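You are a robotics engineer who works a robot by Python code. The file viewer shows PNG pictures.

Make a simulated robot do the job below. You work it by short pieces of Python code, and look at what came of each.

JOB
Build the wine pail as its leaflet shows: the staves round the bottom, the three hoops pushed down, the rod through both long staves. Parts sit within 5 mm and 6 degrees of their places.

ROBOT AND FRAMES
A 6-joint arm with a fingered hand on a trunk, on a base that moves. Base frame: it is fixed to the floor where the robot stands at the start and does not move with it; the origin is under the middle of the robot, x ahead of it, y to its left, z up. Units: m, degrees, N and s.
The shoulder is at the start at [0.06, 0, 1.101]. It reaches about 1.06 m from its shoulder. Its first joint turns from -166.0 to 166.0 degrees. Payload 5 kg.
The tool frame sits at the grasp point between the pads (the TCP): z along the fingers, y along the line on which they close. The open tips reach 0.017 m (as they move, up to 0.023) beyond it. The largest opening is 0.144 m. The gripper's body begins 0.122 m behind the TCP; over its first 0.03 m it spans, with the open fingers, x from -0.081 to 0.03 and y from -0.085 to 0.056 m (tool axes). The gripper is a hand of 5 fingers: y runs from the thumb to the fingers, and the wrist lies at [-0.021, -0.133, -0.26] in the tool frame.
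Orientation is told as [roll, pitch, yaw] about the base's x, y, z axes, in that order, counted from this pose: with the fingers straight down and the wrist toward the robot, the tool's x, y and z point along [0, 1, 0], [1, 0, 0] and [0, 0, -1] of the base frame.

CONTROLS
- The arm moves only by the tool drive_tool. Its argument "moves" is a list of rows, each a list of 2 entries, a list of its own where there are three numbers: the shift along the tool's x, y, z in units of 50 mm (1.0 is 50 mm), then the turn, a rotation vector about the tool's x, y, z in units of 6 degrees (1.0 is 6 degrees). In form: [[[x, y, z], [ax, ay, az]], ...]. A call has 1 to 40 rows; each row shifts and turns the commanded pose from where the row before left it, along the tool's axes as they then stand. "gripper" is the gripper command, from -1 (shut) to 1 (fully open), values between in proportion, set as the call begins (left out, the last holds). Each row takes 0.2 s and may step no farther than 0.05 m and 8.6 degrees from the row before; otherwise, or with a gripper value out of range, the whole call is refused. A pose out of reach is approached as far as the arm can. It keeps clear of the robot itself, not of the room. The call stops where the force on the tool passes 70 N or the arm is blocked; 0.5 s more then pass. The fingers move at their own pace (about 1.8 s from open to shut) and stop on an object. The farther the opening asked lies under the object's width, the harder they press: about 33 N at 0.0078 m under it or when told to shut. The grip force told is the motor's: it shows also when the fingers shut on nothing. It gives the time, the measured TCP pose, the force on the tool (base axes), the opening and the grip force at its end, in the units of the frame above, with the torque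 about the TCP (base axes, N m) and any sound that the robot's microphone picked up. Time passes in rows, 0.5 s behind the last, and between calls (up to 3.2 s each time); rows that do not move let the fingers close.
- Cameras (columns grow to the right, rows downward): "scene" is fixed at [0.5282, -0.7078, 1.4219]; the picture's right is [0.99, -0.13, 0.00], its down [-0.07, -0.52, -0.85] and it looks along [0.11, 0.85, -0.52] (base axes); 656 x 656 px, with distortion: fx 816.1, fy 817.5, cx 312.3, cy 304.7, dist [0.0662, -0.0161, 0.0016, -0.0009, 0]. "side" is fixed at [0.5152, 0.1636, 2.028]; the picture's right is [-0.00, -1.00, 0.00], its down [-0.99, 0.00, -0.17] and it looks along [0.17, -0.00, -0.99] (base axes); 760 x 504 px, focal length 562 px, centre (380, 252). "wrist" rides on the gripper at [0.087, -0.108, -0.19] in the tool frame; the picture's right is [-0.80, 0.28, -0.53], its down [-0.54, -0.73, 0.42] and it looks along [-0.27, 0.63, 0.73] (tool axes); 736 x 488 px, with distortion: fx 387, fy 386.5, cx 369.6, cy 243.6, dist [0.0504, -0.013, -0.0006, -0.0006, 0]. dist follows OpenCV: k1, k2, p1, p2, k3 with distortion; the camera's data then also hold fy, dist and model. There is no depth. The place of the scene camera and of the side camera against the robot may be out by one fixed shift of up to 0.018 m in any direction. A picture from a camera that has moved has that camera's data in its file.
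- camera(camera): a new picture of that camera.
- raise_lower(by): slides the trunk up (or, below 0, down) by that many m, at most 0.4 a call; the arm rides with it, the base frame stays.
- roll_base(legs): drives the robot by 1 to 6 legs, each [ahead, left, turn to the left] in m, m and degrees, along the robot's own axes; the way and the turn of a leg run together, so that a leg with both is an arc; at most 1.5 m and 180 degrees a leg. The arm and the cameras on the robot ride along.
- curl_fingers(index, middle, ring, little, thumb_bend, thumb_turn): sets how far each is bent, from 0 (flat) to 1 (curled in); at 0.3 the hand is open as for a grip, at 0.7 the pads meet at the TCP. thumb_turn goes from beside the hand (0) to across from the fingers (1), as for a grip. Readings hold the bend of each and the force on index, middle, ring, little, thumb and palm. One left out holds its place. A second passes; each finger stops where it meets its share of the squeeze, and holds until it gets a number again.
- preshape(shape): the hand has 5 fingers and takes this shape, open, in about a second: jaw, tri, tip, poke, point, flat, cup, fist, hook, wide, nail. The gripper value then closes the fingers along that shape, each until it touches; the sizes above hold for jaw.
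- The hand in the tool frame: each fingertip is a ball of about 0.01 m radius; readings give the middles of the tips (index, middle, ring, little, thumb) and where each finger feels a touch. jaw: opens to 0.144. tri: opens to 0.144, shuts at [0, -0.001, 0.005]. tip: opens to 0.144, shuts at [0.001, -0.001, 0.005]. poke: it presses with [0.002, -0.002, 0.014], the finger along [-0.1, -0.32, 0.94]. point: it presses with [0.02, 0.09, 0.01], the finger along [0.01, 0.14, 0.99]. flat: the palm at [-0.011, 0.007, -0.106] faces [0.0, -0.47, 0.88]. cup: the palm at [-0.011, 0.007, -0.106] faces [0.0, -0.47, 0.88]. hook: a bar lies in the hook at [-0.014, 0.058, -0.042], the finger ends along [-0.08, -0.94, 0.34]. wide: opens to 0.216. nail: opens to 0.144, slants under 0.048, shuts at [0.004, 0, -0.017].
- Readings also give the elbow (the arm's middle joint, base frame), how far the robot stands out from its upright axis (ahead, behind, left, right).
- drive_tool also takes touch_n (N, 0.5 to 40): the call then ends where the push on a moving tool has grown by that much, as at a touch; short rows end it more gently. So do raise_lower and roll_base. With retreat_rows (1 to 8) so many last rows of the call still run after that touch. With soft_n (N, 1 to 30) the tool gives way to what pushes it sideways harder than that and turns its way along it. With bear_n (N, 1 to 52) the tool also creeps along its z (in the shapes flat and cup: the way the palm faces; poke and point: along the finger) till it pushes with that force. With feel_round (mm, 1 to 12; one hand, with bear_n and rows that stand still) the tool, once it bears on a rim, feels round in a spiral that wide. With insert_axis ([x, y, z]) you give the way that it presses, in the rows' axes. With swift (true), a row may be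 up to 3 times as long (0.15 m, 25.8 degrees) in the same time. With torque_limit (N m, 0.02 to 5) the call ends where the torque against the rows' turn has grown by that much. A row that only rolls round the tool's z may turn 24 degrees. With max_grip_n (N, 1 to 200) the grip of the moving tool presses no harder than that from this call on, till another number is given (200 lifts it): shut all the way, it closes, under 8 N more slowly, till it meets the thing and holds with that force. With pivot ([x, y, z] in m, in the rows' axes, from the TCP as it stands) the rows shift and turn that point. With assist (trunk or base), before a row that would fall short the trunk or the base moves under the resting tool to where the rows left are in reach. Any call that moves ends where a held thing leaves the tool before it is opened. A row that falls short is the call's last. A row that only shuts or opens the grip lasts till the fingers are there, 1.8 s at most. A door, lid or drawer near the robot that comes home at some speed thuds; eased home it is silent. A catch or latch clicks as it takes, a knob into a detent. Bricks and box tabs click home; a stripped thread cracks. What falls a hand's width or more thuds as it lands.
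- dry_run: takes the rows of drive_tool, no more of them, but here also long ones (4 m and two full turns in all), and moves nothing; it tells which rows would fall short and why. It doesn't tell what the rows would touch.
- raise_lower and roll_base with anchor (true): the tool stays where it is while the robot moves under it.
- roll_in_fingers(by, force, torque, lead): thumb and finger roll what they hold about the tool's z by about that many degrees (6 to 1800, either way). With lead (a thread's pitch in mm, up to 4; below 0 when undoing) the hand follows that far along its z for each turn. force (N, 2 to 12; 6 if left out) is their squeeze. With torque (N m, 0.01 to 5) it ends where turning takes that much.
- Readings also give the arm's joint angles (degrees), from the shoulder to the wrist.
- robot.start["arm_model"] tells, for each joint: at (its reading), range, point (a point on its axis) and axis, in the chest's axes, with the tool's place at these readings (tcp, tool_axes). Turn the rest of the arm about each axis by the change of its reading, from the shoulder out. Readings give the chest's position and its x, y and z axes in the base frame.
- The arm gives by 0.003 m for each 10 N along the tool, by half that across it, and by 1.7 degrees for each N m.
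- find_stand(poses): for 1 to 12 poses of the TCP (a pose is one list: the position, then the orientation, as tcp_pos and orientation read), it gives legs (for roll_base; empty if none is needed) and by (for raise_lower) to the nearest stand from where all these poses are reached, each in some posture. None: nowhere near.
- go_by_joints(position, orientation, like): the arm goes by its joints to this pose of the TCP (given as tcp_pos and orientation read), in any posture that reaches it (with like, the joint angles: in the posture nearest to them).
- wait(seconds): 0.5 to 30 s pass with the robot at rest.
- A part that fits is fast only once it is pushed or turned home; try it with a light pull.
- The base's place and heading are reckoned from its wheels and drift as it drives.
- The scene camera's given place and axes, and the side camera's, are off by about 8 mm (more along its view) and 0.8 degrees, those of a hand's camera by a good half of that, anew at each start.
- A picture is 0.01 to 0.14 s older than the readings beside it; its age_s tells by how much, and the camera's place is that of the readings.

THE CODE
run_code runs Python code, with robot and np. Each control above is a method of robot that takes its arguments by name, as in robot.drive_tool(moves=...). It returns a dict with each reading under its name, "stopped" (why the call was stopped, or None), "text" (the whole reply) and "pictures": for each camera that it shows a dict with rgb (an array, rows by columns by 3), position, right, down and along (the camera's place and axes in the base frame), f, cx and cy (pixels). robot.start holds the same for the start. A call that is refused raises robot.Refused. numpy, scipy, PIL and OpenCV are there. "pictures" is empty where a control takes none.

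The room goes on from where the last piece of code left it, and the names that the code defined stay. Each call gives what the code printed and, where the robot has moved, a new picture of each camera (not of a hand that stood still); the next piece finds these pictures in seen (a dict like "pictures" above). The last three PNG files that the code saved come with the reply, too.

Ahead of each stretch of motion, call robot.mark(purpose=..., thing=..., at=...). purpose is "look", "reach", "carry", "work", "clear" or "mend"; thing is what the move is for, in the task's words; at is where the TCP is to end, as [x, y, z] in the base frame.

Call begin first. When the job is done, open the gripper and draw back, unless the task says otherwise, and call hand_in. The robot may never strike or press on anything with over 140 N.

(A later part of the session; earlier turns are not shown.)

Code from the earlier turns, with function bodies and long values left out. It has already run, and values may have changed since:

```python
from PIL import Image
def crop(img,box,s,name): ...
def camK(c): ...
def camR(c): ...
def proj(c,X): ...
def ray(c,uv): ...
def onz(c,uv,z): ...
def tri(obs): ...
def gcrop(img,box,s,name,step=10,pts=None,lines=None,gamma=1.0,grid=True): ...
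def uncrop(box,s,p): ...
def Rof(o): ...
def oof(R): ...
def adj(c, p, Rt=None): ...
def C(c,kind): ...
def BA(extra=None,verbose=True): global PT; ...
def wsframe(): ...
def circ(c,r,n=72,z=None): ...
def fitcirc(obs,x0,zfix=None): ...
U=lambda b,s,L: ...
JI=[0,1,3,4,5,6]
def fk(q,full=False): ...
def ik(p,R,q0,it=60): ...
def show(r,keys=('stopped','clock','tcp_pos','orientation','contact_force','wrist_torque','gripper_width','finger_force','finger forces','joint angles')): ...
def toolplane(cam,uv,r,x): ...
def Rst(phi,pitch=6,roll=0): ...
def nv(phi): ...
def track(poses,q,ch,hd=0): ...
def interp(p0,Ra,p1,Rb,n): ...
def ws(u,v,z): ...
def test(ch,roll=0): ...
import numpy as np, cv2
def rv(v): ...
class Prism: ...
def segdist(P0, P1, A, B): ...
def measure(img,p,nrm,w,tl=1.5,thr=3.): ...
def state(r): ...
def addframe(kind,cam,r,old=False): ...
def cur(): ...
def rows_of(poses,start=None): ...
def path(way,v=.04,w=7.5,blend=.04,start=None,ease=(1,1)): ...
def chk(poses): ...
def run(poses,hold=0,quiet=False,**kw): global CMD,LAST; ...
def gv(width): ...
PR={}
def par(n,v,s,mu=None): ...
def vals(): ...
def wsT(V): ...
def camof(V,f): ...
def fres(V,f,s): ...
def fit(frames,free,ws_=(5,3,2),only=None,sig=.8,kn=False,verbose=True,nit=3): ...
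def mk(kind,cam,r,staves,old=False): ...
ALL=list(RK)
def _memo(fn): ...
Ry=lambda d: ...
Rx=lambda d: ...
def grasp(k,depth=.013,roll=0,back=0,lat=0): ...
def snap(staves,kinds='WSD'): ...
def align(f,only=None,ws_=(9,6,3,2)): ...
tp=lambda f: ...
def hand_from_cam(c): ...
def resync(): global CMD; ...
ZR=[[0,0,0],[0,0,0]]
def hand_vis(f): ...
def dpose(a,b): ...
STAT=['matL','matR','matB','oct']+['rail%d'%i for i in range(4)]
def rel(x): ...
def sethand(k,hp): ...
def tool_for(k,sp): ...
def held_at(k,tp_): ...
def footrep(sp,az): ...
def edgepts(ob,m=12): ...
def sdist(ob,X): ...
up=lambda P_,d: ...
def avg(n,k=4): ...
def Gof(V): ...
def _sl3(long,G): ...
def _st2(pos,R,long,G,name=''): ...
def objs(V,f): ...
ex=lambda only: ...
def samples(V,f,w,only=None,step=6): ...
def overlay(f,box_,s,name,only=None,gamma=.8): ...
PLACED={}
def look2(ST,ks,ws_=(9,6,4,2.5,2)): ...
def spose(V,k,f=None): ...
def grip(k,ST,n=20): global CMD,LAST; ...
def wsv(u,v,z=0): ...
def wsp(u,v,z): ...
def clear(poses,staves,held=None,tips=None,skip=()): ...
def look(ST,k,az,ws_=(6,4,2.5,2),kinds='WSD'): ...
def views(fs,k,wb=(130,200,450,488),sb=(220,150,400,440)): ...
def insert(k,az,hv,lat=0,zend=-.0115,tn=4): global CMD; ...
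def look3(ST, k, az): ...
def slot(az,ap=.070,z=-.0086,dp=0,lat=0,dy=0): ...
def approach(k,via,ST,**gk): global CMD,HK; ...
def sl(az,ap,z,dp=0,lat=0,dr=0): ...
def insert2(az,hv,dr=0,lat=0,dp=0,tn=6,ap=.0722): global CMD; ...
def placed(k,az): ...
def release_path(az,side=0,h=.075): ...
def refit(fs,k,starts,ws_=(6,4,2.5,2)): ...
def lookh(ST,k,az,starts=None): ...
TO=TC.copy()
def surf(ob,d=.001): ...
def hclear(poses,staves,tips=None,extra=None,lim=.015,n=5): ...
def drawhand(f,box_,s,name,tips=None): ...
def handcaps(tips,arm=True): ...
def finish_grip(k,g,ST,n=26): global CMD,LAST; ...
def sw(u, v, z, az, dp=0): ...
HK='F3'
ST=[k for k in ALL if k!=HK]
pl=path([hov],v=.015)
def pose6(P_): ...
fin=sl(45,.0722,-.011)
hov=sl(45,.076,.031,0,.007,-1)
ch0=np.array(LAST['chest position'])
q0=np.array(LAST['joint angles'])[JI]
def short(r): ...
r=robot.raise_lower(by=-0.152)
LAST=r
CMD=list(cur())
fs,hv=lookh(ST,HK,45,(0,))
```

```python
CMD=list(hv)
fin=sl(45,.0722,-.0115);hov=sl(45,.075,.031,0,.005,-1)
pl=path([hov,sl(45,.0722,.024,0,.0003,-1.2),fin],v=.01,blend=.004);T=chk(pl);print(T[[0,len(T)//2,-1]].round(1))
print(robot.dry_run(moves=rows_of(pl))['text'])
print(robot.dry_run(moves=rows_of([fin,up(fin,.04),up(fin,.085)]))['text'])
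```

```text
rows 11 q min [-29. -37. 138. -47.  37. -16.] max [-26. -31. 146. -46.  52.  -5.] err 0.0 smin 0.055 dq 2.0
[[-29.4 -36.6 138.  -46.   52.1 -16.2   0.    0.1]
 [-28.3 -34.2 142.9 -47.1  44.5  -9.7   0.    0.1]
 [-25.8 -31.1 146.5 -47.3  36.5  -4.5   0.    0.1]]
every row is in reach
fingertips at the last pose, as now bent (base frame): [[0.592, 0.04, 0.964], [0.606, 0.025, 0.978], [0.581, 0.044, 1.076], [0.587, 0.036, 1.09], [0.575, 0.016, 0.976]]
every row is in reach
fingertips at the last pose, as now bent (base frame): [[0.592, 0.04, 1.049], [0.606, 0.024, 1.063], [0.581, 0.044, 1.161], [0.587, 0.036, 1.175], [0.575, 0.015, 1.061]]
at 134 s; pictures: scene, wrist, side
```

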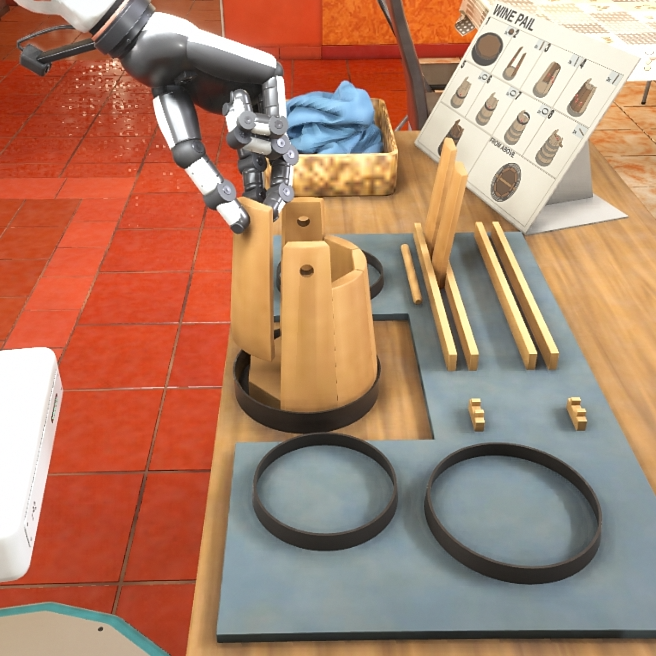

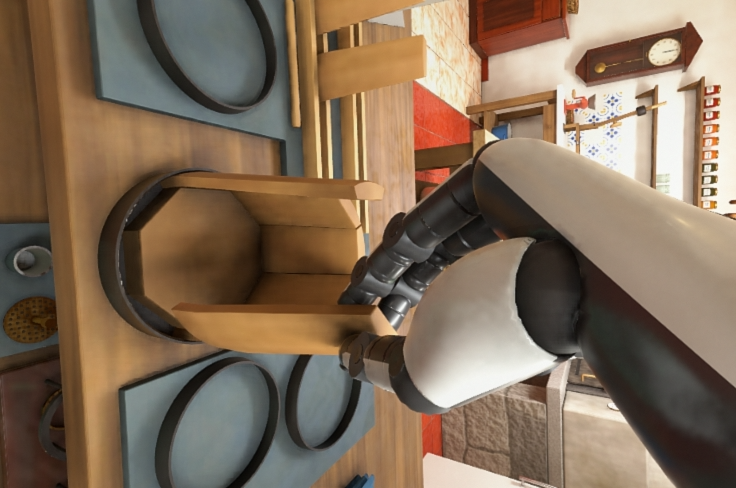

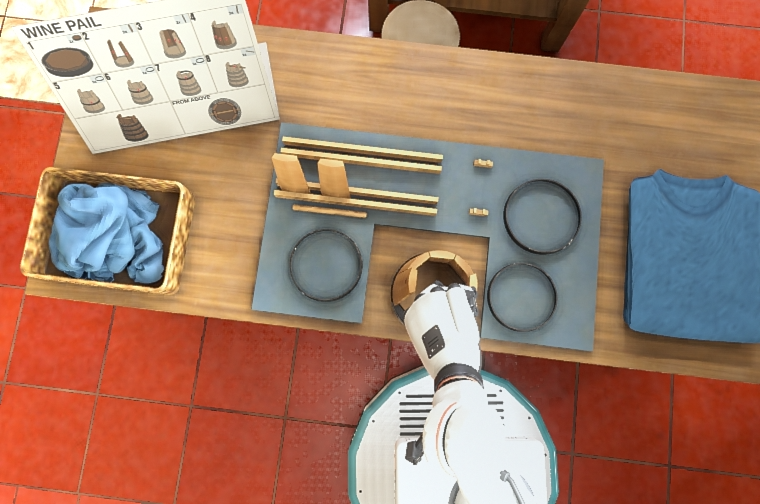

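```python
run(path([hov],v=.015));assert not short(LAST)
fs,hv=lookh(ST,HK,45,(0,))
CMD=list(hv);hclear([tuple(CMD),sl(45,.0722,.024,0,-.0005,-1),sl(45,.0722,-.0086,0,-.0005)],list(PLACED))
views(fs,'F3h',wb=(100,180,450,488),sb=(210,190,390,440))
```

```text
{'stopped': None, 'clock': 135.2, 'tcp_pos': [0.5825, 0.0319, 1.0194], 'orientation': [-32.7, 5.7, 35.4], 'contact_force': [-0.5, -1.0, -0.3], 'wrist_torque': [0.0, -0.03, 0.03], 'gripper_width': 0.0051, 'finger_force': 26.1, 'finger forces': [14.9, 12.0, 0.0, 0.0, 26.7, 0.1], 'joint angles': [-28.5, -34.6, 0.0, 142.7, -47.1, 45.3, -10.1]}
   touch [[0.0114, 0.0037, 0.0074], [-0.0133, 0.0045, 0.0053], None, None, [-0.0009, -0.0102, 0.0053]]
   joints allow a turn about the tool's z of [210.0, -120.0]
  off mm [ 1.9 -1.5 -0.9] deg [-0.08 -0.06 -0.18]
n92 [ 0.0014 -0.0004 -0.0003  0.0009  0.0009  0.0015] 267 0.2
vis-reading (array([-2.1,  0.9,  0.6]), array([-0.05,  0.17,  0.08])) vis-cmd (array([-0.2, -0.6, -0.3]), array([-0.13,  0.11, -0.1 ]))
[-0.0117  0.0039 -0.008  -0.9802 -6.237  31.3005] 156.0
foot ap 75.8 lat 2.3 z 31.4 | top ap 55.7 lat 6.2 z 200.7 | yaw,pitch,roll [ 0.6  0.1 -1.3]
  hand: [('B1', 'f1', 5.9, 1.0), ('B1', 'f2', 9.5, 2.0), ('B3', 'f1', 12.6, 2.0)]
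at 135 s; pictures: scene, wrist, side, v.png
```

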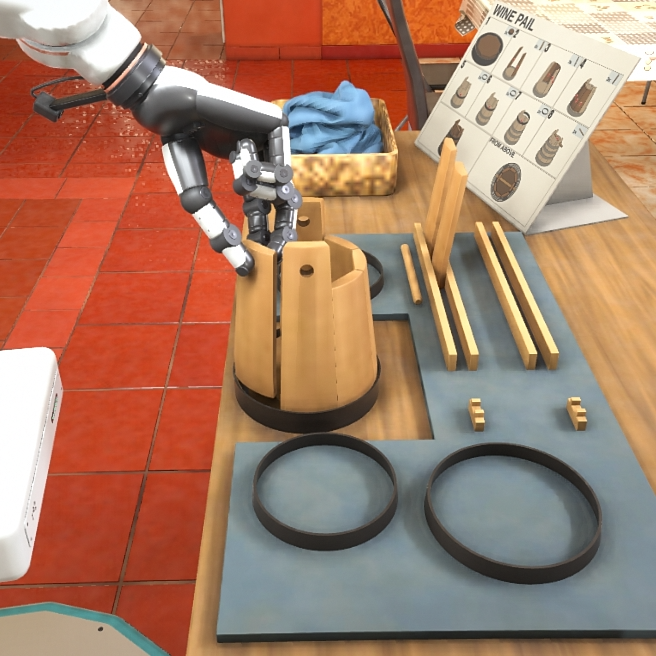

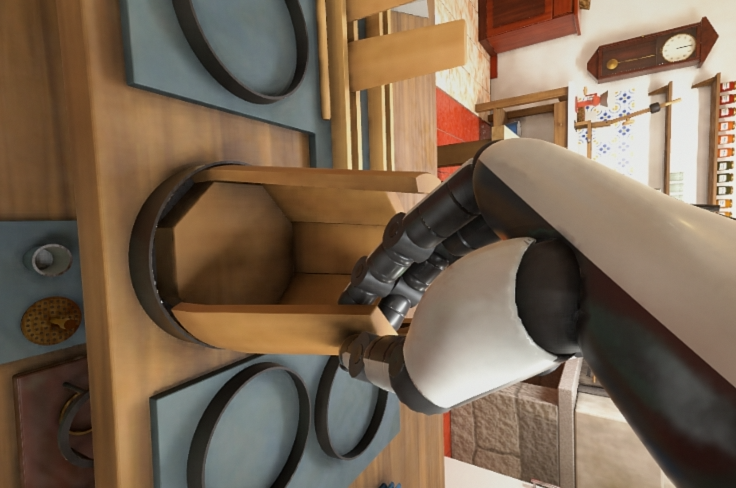

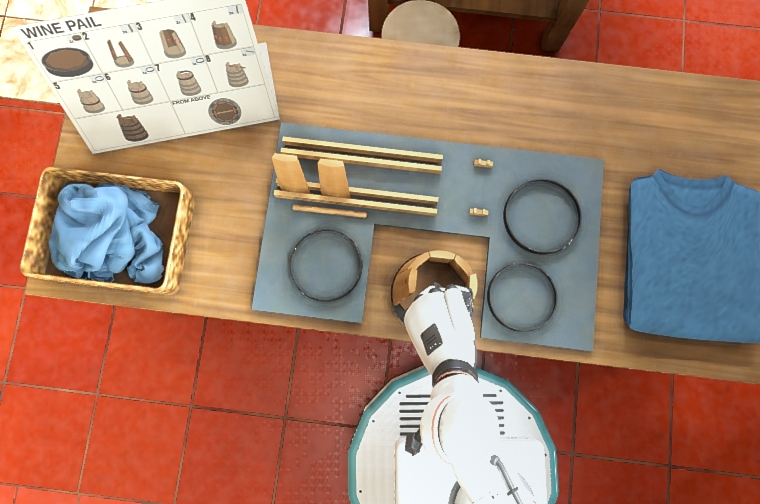

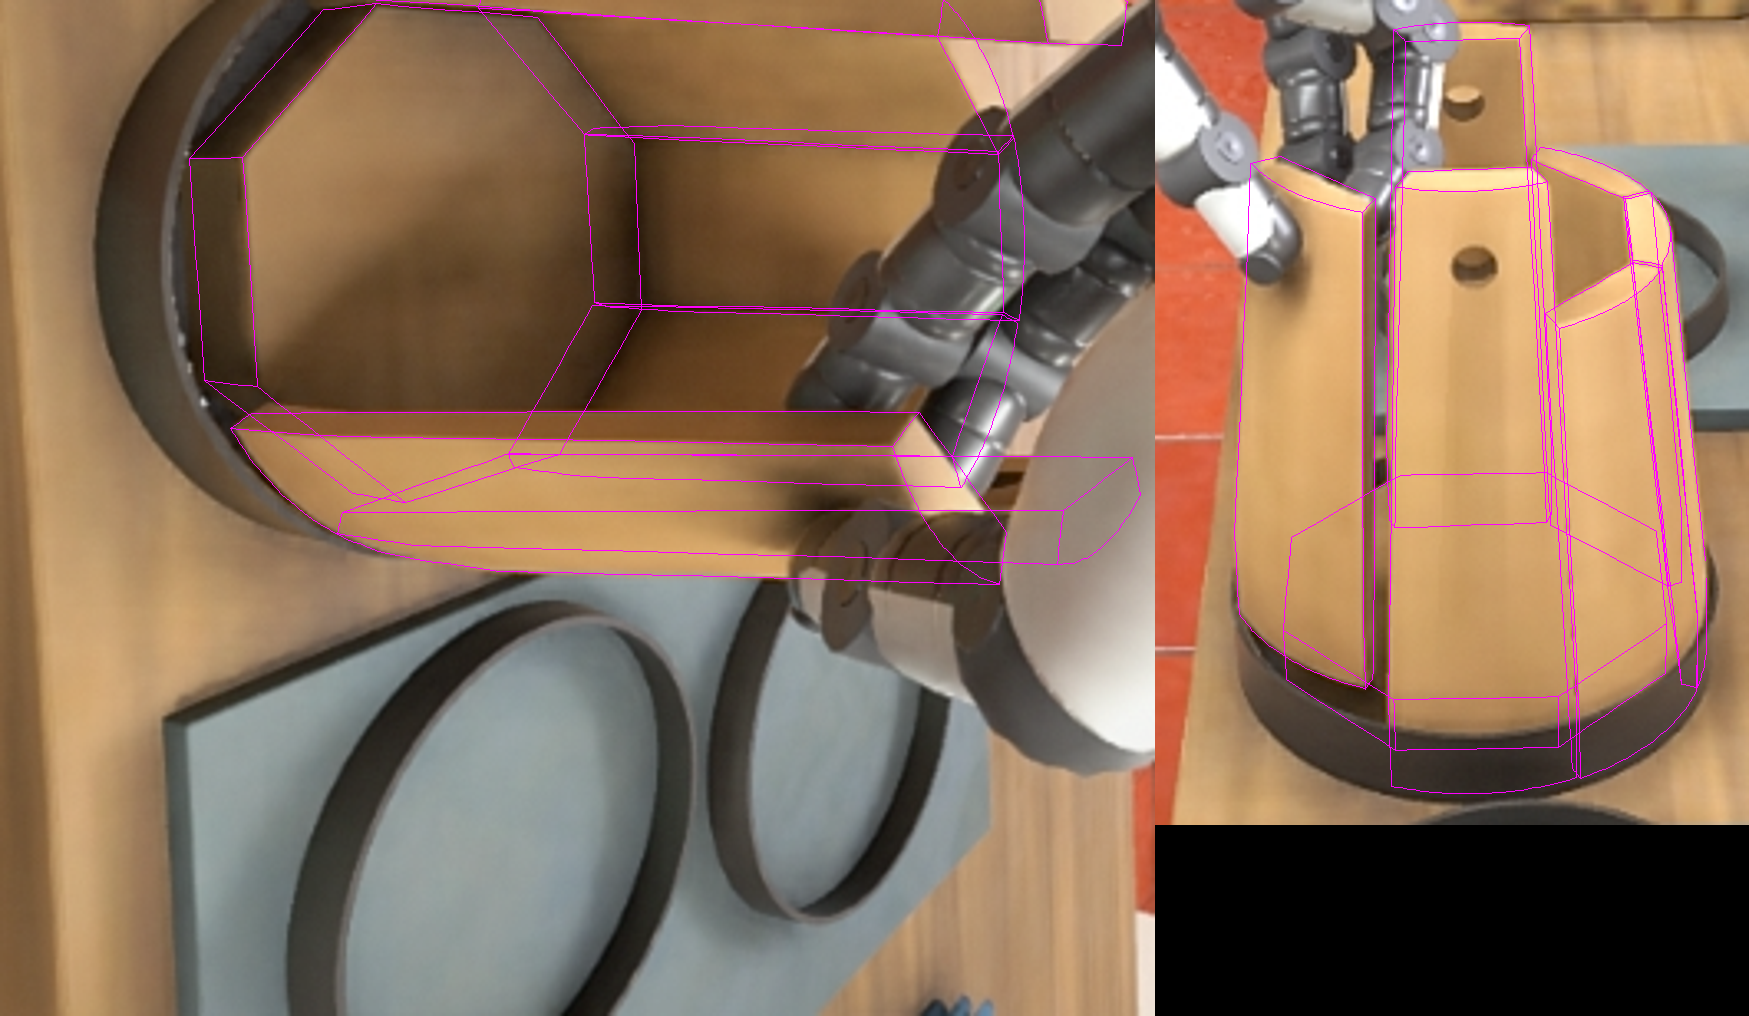

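```python
insert2(45,hv,dr=-.8,lat=-.0005,tn=7)
def look4(ST,k,az):
    fs=snap(ST+[k+'h']);align(fs['W'],only=STAT+[s for s in ST if s not in PLACED],ws_=(5,3,2));hv=hand_vis(fs['W']);print('vis-cmd',dpose(hv,CMD))
    print('if unslipped:',footrep(held_at(k,hv),az))
    for f in fs.values(): f['st']['p'],f['st']['R']=hv
    return fs,hv
fs,hv=look4(ST,HK,45);views(fs,'F3h',wb=(100,180,450,488),sb=(210,190,390,440))
```

```text
{'stopped': "stopped in row 11: the force on the tool changed by as much as was asked; the commanded pose now lies on the row's line, as far along as the tool got", 'clock': 138.2, 'tcp_pos': [0.587, 0.0289, 0.9828], 'orientation': [-31.7, 5.6, 35.5], 'contact_force': [-0.3, 0.4, 1.3], 'wrist_torque': [-0.01, 0.02, -0.02], 'gripper_width': 0.0051, 'finger_force': 25.9, 'finger forces': [15.2, 12.6, 0.1, 0.0, 27.9, 0.0], 'joint angles': [-25.9, -31.3, 0.0, 146.0, -47.1, 37.0, -5.0]}
   touch [[0.0126, 0.0043, 0.0058], [-0.0136, 0.0058, 0.0052], None, None, [-0.0011, -0.0099, 0.0045]]
   joints allow a turn about the tool's z of [0.0, 0.0]
   stopped in row 11 the force on the tool changed by as much as was asked; the commanded pose now lies on the row's line, as far along as the tool got
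  off mm [-1.   0.5  5.2] deg [-0.13 -0.38 -0.19]
n95 [ 0.0009  0.     -0.0008  0.0016  0.0029  0.0012] 253 0.22
vis-cmd (array([ 1.2,  0.8, -1.2]), array([-0.03,  0.12,  0.02]))
if unslipped: foot ap 71.0 lat -2.2 z -7.2 | top ap 51.4 lat -1.2 z 162.1 | yaw,pitch,roll [ 0.5 -0.1 -0.3]
at 138 s; pictures: scene, wrist, side, v.png
```

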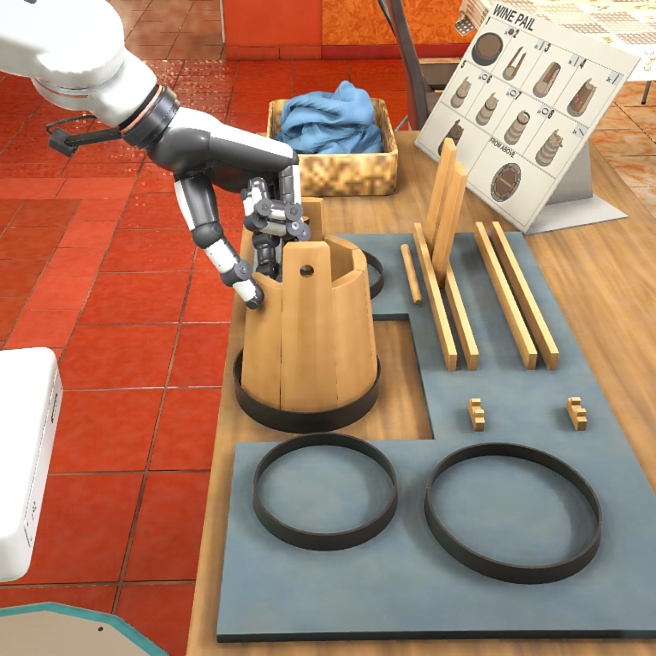

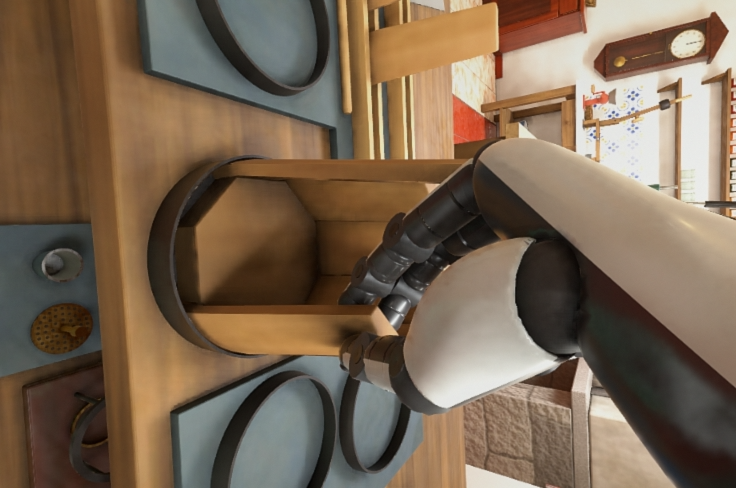

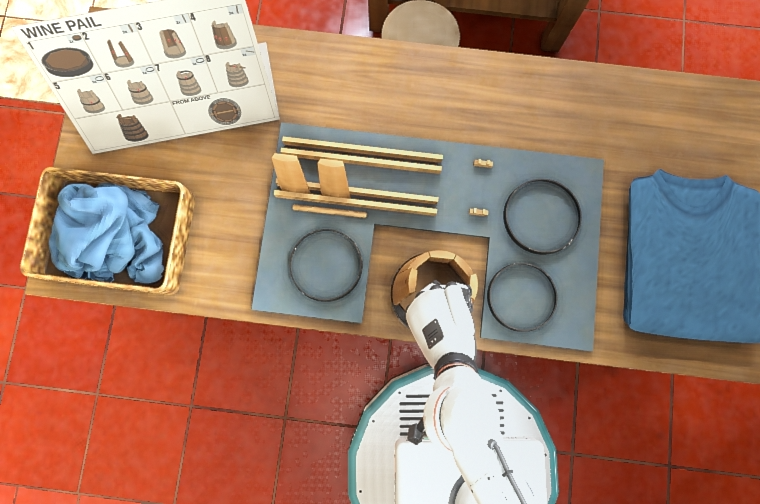

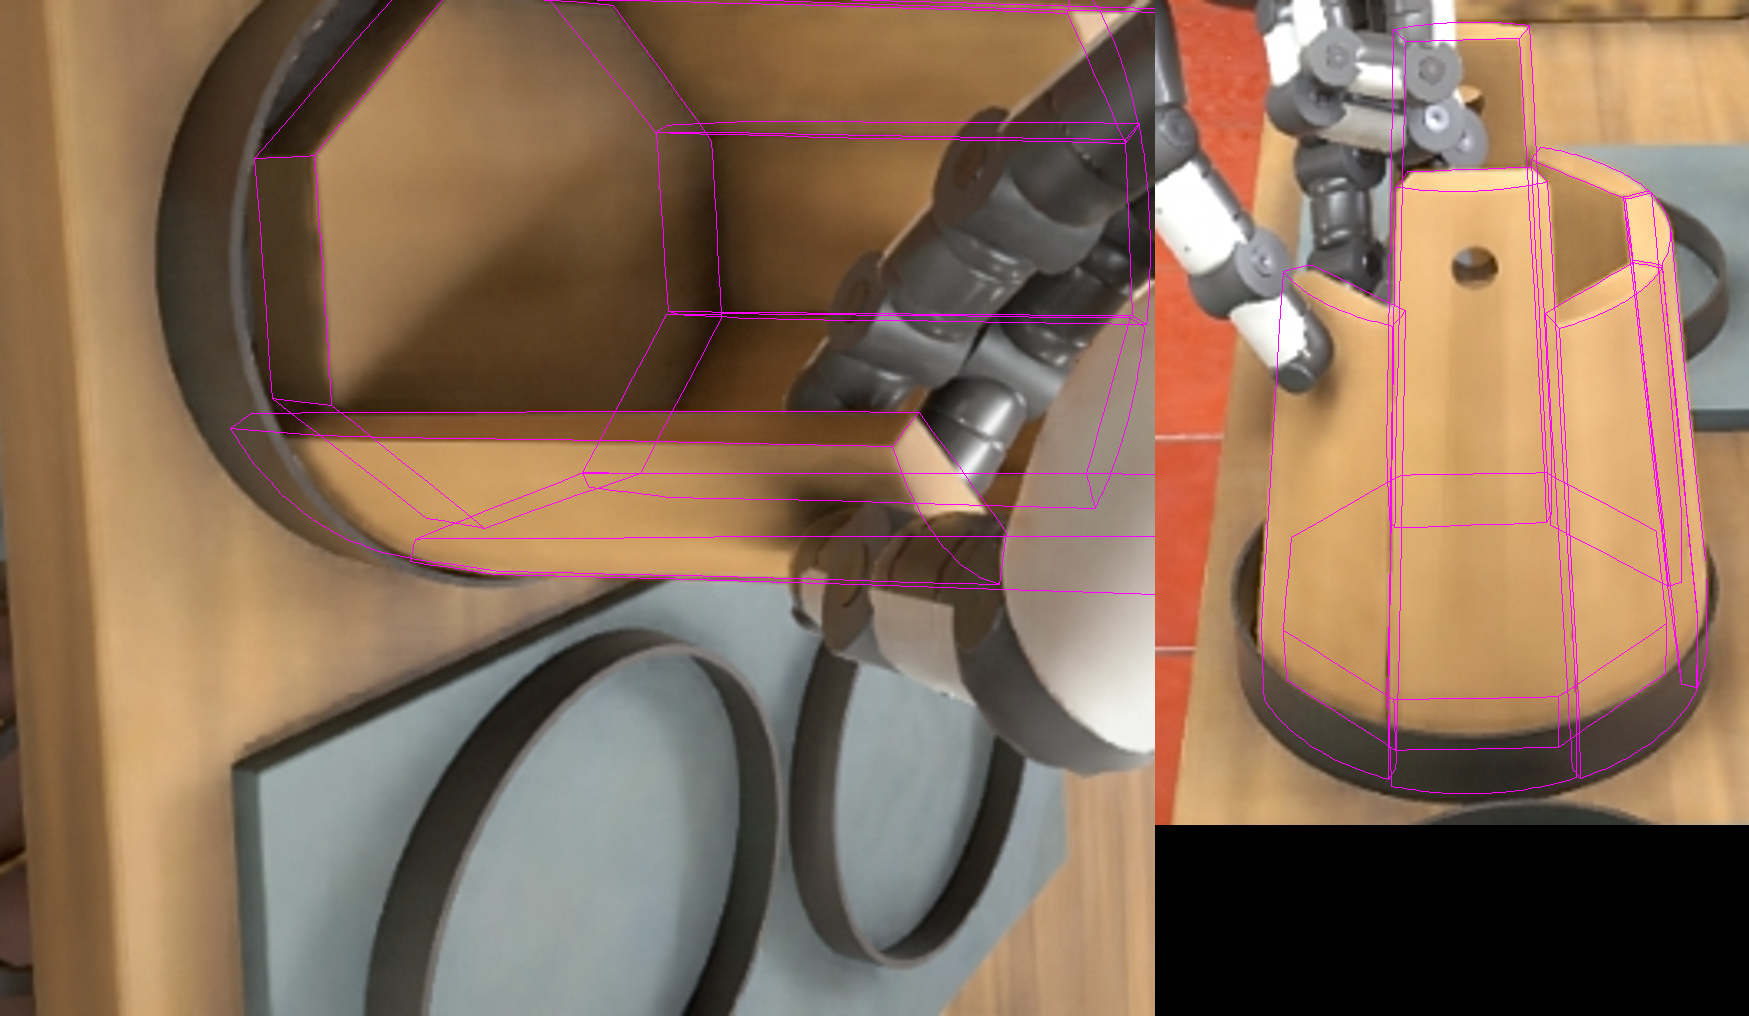

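```python
CMD=list(hv);ST=list(ALL);placed('F3',45)
rp=release_path(45,+.003,.09)
HK='F1';GK=dict(roll=2,depth=.013,lat=-.003);g=grasp(HK,**GK)
pl1=path(rp,v=.03,blend=.02,ease=(1,0));pl2=path([(np.array([.70,.16,1.09]),Rst(12,6,-14)),up(g,.07),up(g,.035)],start=rp[-1],ease=(0,1))
chk(pl1+pl2);hclear([tuple(CMD)]+pl1+pl2,ST,TO,n=2)
d=robot.dry_run(moves=rows_of(pl1+pl2))['text'];print(d);assert 'every row' in d
robot.mark(purpose='clear',thing='short stave',at=list(map(float,rp[-1][0])))
r=robot.drive_tool(moves=[ZR],gripper=gv(.036));LAST=r;print(r['fingertips'],r['finger forces'])
run(pl1,quiet=True)
fs,hv=look2(ST,['F3','B1'],ws_=(2.5,2))
robot.mark(purpose='reach',thing='short stave',at=list(map(float,g[0])))
CMD=list(hv);run(path([(np.array([.70,.16,1.09]),Rst(12,6,-14)),up(g,.07),up(g,.035)]),gripper=gv(.04))
finish_grip(HK,g,ST)
```

```text
rows 17 q min [-33. -35.  49. -46.  39. -20.] max [-26.  41. 145. -40.  80.  24.] err 0.0 smin 0.058 dq 12.0
  hand: [('F3', 'th', 5.3, 0.0), ('B3', 'f1', 7.7, 0.0), ('B1', 'f2', 8.2, 0.0), ('B3', 'f0', 8.4, 2.0), ('B1', 'f1', 12.7, 3.0), ('F3', 'f1', 13.4, 1.0), ('F3', 'f0', 13.7, 1.5)]
every row is in reach
fingertips at the last pose, as now bent (base frame): [[0.892, 0.354, 1.021], [0.89, 0.329, 1.021], [0.881, 0.302, 1.119], [0.879, 0.286, 1.126], [0.862, 0.344, 1.026]]
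[[0.0124, 0.0281, 0.0061], [-0.0115, 0.0273, 0.0056], [-0.0358, -0.0104, -0.0785], [-0.051, -0.0111, -0.0887], [-0.0006, -0.0285, 0.0037]] [0.0, 0.1, 0.0, 0.0, 0.0, 0.0]
n98 [-0.0003  0.0004 -0.0011  0.0004 -0.0003 -0.0006] 315 0.24
vis-reading (array([-1.1,  0.8, -0.6]), array([-0.12,  0.12, -0.03])) vis-cmd (array([-0.2, -0.5,  0.7]), array([0.21, 0.1 , 0.32]))
F3 foot ap 72.5 lat -2.2 z -8.9 | top ap 52.0 lat -1.2 z 160.4 | yaw,pitch,roll [ 1.   0.2 -0.2]
B1 foot ap 72.2 lat -2.1 z -8.8 | top ap 52.8 lat -1.5 z 160.6 | yaw,pitch,roll [ 2.1 -0.1  0. ]
{'stopped': None, 'clock': 145.2, 'tcp_pos': [0.8824, 0.3405, 1.0281], 'orientation': [2.2, 7.6, -7.0], 'contact_force': [0.1, -0.8, -0.3], 'wrist_torque': [-0.02, -0.01, -0.02], 'gripper_width': 0.0388, 'finger_force': 0.1, 'finger forces': [0.1, 0.1, 0.0, 0.0, 0.0, 0.0], 'joint angles': [-32.9, 40.3, 0.0, 52.5, -40.0, 75.3, 24.5]}
   joints allow a turn about the tool's z of [20.0, -80.0]
  off mm [ 2.  -2.7 -0.1] deg [0.06 0.08 0.01]
n101 [-0.0012  0.0028  0.0011 -0.0061 -0.0042 -0.0018] 283 0.16
vis-cmd (array([ 0.3, -1.9, -3. ]), array([-0.1 , -0.4 ,  0.01]))
n102 [ 0.0003 -0.0003  0.0024 -0.0002 -0.0009 -0.0009] 261 0.14
vis-cmd (array([0.6, 0.1, 0.8]), array([0.05, 0.68, 0.03]))
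in hand [ 0.0032  0.0059 -0.008   0.234  -7.3734 -1.9784]
{'stopped': None, 'clock': 148.1, 'tcp_pos': [0.8805, 0.344, 0.994], 'orientation': [2.0, 8.3, -6.9], 'contact_force': [-0.5, 0.2, -1.4], 'wrist_torque': [-0.02, -0.04, -0.01], 'gripper_width': 0.011, 'finger_force': 25.7, 'finger forces': [12.1, 10.4, 0.1, 0.0, 22.2, 0.1], 'joint angles': [-33.0, 41.0, 0.0, 55.8, -39.0, 71.3, 27.2]}
   mean force [-0.09, 0.32, 0.09]
   touch [[0.013, 0.0065, 0.0051], [-0.0124, 0.0067, 0.0053], None, None, [0.0008, -0.0066, 0.0037]]
   joints allow a turn about the tool's z of [30.0, -80.0]
[[0.0131, 0.0151, 0.0057], [-0.0132, 0.0155, 0.0054], [-0.0355, -0.0107, -0.0833], [-0.0508, -0.0115, -0.0925], [-0.0001, -0.0146, 0.0038]] [0.67, 0.68, 0.97, 0.99, 0.67, 1.0]
at 148 s; pictures: scene, wrist, side
```

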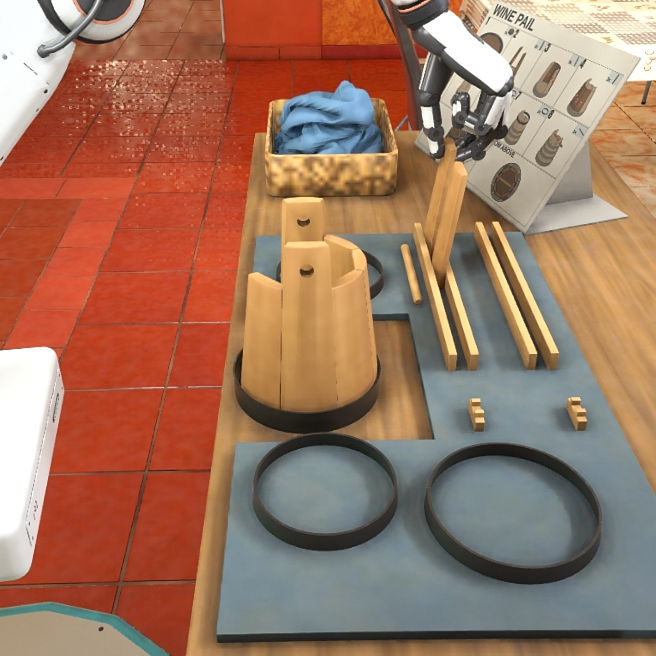

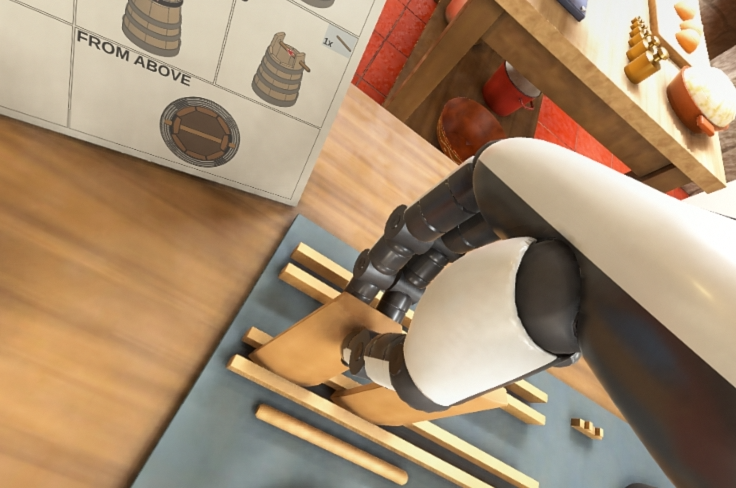

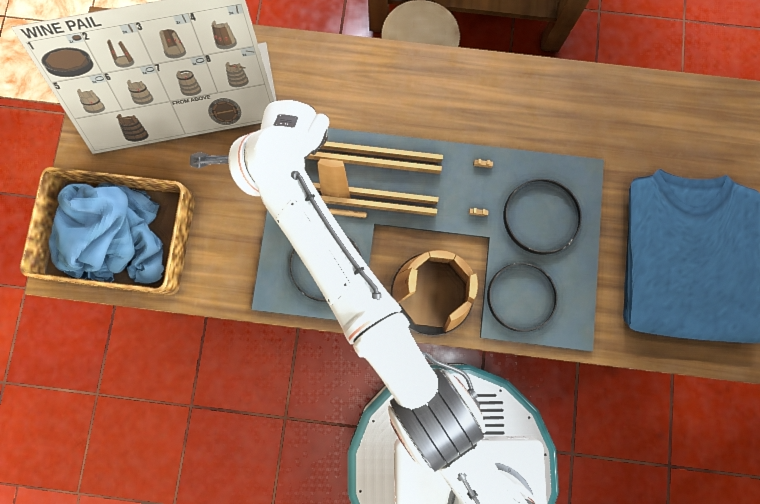

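```python
ST=[k for k in ALL if k!='F1']
import inspect
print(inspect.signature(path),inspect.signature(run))
for n in ('scene','side','wrist'):
    Image.fromarray(robot.camera(camera=n)['pictures'][n]['rgb']).save(n+'.png')
print(LAST['text'])
print(PR['F1h'][0], wsp(0,0,0))
for k in PLACED: print(k,footrep(spose(vals(),k),PLACED[k]))
```

```text
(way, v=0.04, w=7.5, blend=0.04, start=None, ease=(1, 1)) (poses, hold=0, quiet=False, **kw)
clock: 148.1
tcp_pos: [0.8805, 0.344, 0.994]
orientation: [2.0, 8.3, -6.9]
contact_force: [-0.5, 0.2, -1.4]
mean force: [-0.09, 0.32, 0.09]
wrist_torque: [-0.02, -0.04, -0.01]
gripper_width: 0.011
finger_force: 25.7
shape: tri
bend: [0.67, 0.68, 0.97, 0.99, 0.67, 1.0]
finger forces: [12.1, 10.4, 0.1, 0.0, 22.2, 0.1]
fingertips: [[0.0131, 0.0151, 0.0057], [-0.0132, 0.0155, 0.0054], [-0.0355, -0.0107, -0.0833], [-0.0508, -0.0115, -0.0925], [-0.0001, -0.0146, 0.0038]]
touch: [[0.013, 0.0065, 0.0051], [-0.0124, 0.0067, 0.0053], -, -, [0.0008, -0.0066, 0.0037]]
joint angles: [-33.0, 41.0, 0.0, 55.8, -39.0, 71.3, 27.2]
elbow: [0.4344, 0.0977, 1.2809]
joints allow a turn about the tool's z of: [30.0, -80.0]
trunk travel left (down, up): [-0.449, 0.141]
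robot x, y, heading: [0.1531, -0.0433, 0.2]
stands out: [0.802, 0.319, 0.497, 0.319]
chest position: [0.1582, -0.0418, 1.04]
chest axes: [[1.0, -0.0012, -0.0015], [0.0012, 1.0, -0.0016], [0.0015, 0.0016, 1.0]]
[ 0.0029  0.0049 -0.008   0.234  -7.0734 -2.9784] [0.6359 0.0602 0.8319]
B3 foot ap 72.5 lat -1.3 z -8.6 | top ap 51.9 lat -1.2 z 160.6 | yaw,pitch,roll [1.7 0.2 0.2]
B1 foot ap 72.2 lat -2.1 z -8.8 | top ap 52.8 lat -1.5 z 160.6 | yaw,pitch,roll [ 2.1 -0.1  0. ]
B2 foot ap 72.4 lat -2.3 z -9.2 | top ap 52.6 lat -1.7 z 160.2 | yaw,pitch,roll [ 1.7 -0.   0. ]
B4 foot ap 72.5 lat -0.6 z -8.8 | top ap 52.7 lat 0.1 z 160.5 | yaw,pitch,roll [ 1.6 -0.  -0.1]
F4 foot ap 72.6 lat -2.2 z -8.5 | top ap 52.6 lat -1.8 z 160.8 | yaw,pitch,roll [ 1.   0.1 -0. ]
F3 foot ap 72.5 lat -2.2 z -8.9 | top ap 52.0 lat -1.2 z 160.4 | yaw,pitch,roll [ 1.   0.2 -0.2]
at 148 s; pictures: scene.png, side.png, wrist.png
```

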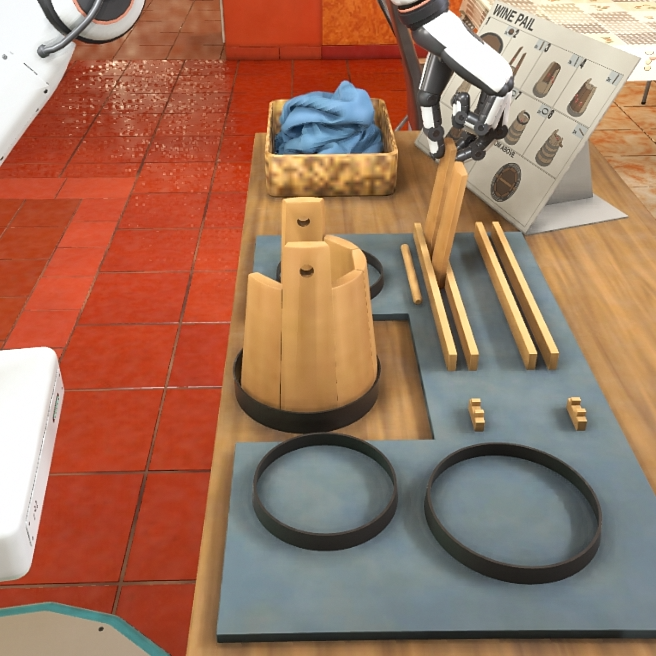

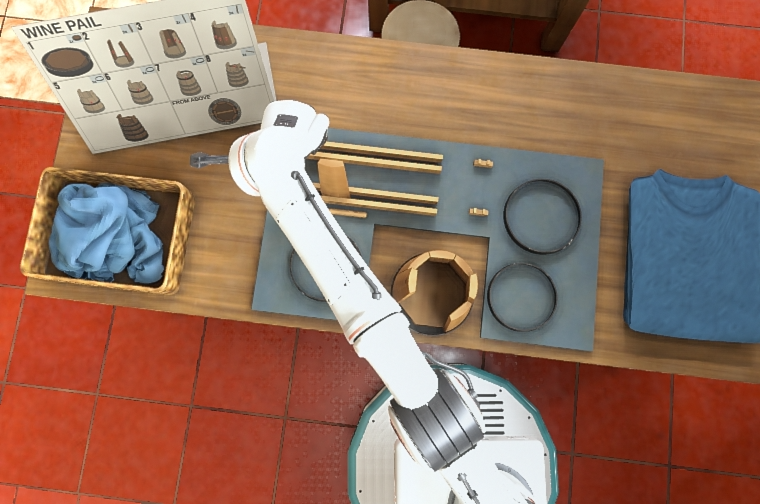

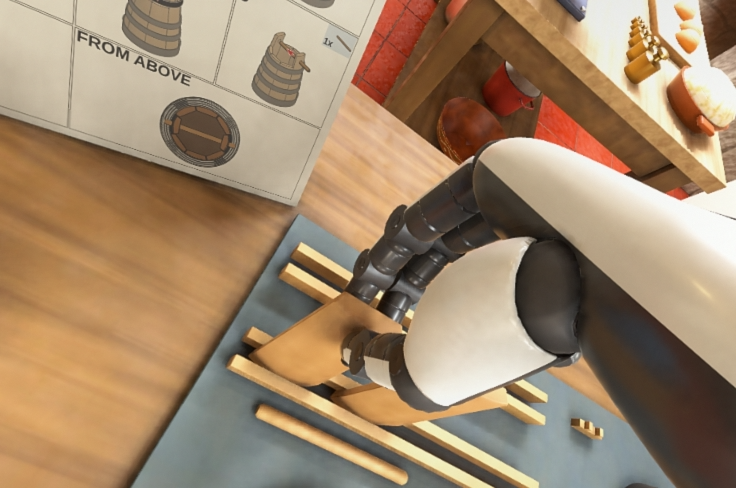

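```python
sp=held_at('F1',CMD);Gg=Gof(vals());ax=sp[1]@np.array([Gg['k'],0,1]);ax/=np.linalg.norm(ax);print(ax)
way=[(CMD[0]+ax*.05,CMD[1]),sw(.13,.25,.072,-12),sw(-.01,.17,.07,-33),sl(-45,.108,.062,0,-.004,1),sl(-45,.088,.048,0,-.012,1),sl(-45,.075,.030,0,-.006,1)]
pl=path(way,v=.035,w=6);T=chk(pl);clear([tuple(CMD)]+pl,ST,'F1');hclear([tuple(CMD)]+pl+[sl(-45,.0722,-.0112)],ST)
print(robot.dry_run(moves=rows_of(pl))['text'])
print(way[-1][0])
```

```text
[ 0.1367 -0.002   0.9906]
rows 16 q min [-41. -17.  49. -57.  73.  22.] max [-33.  42. 125. -39.  89.  76.] err 0.0 smin 0.058 dq 9.0
clear: [(('F1', 'rail0'), -1.4, 0, ''), (('F1', 'rail1'), 3.2, 0, ''), (('F1', 'matB'), 4.5, 0, ''), (('hand', 'B3'), 5.2, 13, 'f0'), (('F1', 'B3_f'), 7.5, 15, ''), (('F1', 'B3'), 7.5, 15, ''), (('F1', 'F2'), 11.0, 2, ''), (('F1', 'oct'), 11.1, 15, ''), (('hand', 'B1'), 13.6, 15, 'f1'), (('F1', 'F2_f'), 14.4, 2, ''), (('hand', 'F3'), 17.9, 15, 'f1')]
  hand: [('B3', 'f0', 6.1, 17.0), ('B3', 'f1', 11.0, 12.6)]
every row is in reach
fingertips at the last pose, as now bent (base frame): [[0.608, 0.098, 1.017], [0.588, 0.083, 1.015], [0.556, 0.075, 1.104], [0.543, 0.066, 1.113], [0.579, 0.114, 1.021]]
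[0.5886 0.1007 1.0237]
at 148 s; pictures: scene, wrist, side
```

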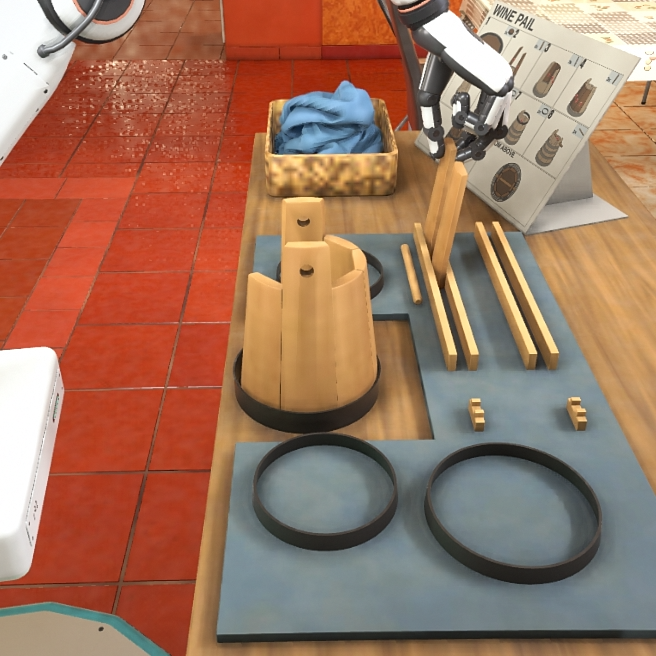

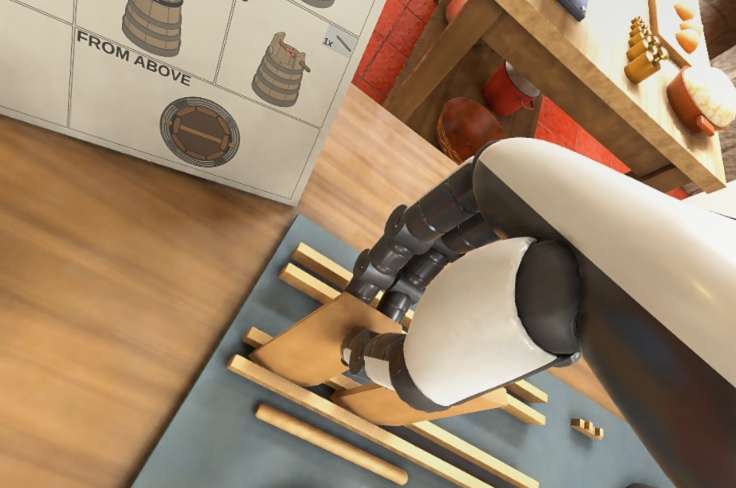

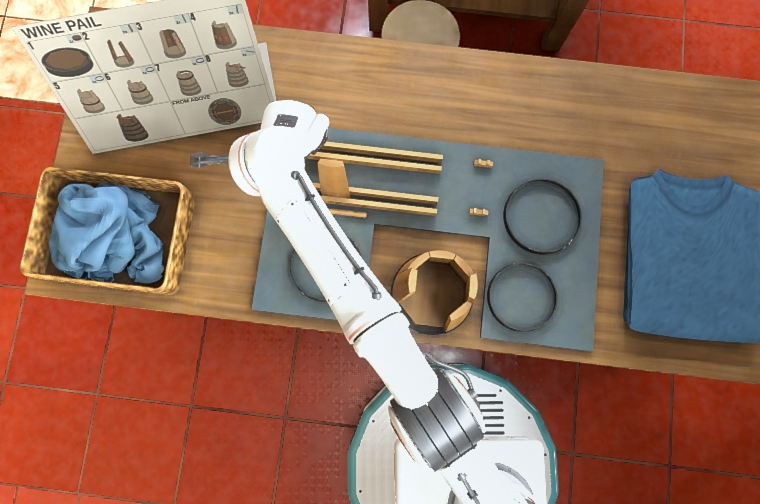

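```python
way=[(CMD[0]+ax*.05,CMD[1]),sw(.13,.255,.072,-12),sw(-.02,.18,.072,-33),sl(-45,.118,.064,0,-.014,1),sl(-45,.088,.046,0,-.017,1),sl(-45,.075,.030,0,-.007,1)]
pl=path(way,v=.035,w=6);T=chk(pl);clear([tuple(CMD)]+pl,ST,'F1');hclear([tuple(CMD)]+pl,ST)
robot.mark(purpose='carry',thing='short stave (near left)',at=sl(-45,.0722,-.0086)[0].tolist())
r=run(pl,hold=1);print(short(LAST))
fs,hv=lookh(ST,'F1',-45);views(fs,'F1h')
```

```text
rows 17 q min [-43. -19.  49. -58.  73.  23.] max [-33.  42. 125. -39.  91.  76.] err 0.0 smin 0.059 dq 9.0
clear: [(('F1', 'rail0'), -1.4, 0, ''), (('F1', 'rail1'), 3.2, 0, ''), (('F1', 'matB'), 4.4, 0, ''), (('hand', 'B3'), 7.3, 16, 'f0'), (('F1', 'B3_f'), 8.4, 16, ''), (('F1', 'B3'), 8.5, 16, ''), (('F1', 'oct'), 11.1, 16, ''), (('F1', 'F2'), 12.3, 2, ''), (('hand', 'B1'), 12.9, 16, 'f1'), (('F1', 'F2_f'), 15.1, 2, ''), (('hand', 'F3'), 17.5, 16, 'f1')]
  hand: [('B3', 'f0', 10.1, 17.0)]
{'stopped': None, 'clock': 152.7, 'tcp_pos': [0.5882, 0.1006, 1.0227], 'orientation': [4.2, 7.1, -51.7], 'contact_force': [-0.3, 0.3, -1.2], 'wrist_torque': [-0.01, -0.01, 0.0], 'gripper_width': 0.0104, 'finger_force': 26.2, 'finger forces': [12.1, 10.7, 0.0, 0.0, 22.6, 0.0], 'joint angles': [-35.4, -16.0, 0.0, 124.7, -55.3, 81.7, 76.3]}
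   touch [[0.0131, 0.0075, 0.0045], [-0.0121, 0.0076, 0.0056], None, None, [0.0014, -0.0071, 0.0044]]
   joints allow a turn about the tool's z of [160.0, -50.0]
  off mm [ 0.4  0.5 -1. ] deg [ 0.16 -0.15 -0.11]
[]
n103 [-0.0009 -0.0002  0.0011 -0.0025 -0.0021  0.001 ] 397 0.14
vis-reading (array([ 0.3,  0.5, -0.4]), array([-0.07, -0.07,  0.08])) vis-cmd (array([ 0.7,  1. , -1.4]), array([ 0.08, -0.23, -0.04]))
[ 0.0036  0.0065 -0.0087 -0.3308 -6.2987 -2.8363] 74.4
[ 0.0035  0.0064 -0.0088 -0.2867 -9.152  -4.4311] 45.5
foot ap 75.9 lat -6.0 z 29.4 | top ap 53.8 lat -9.7 z 198.4 | yaw,pitch,roll [0.2 0.7 1.3]
at 153 s; pictures: scene, wrist, side, v.png
```

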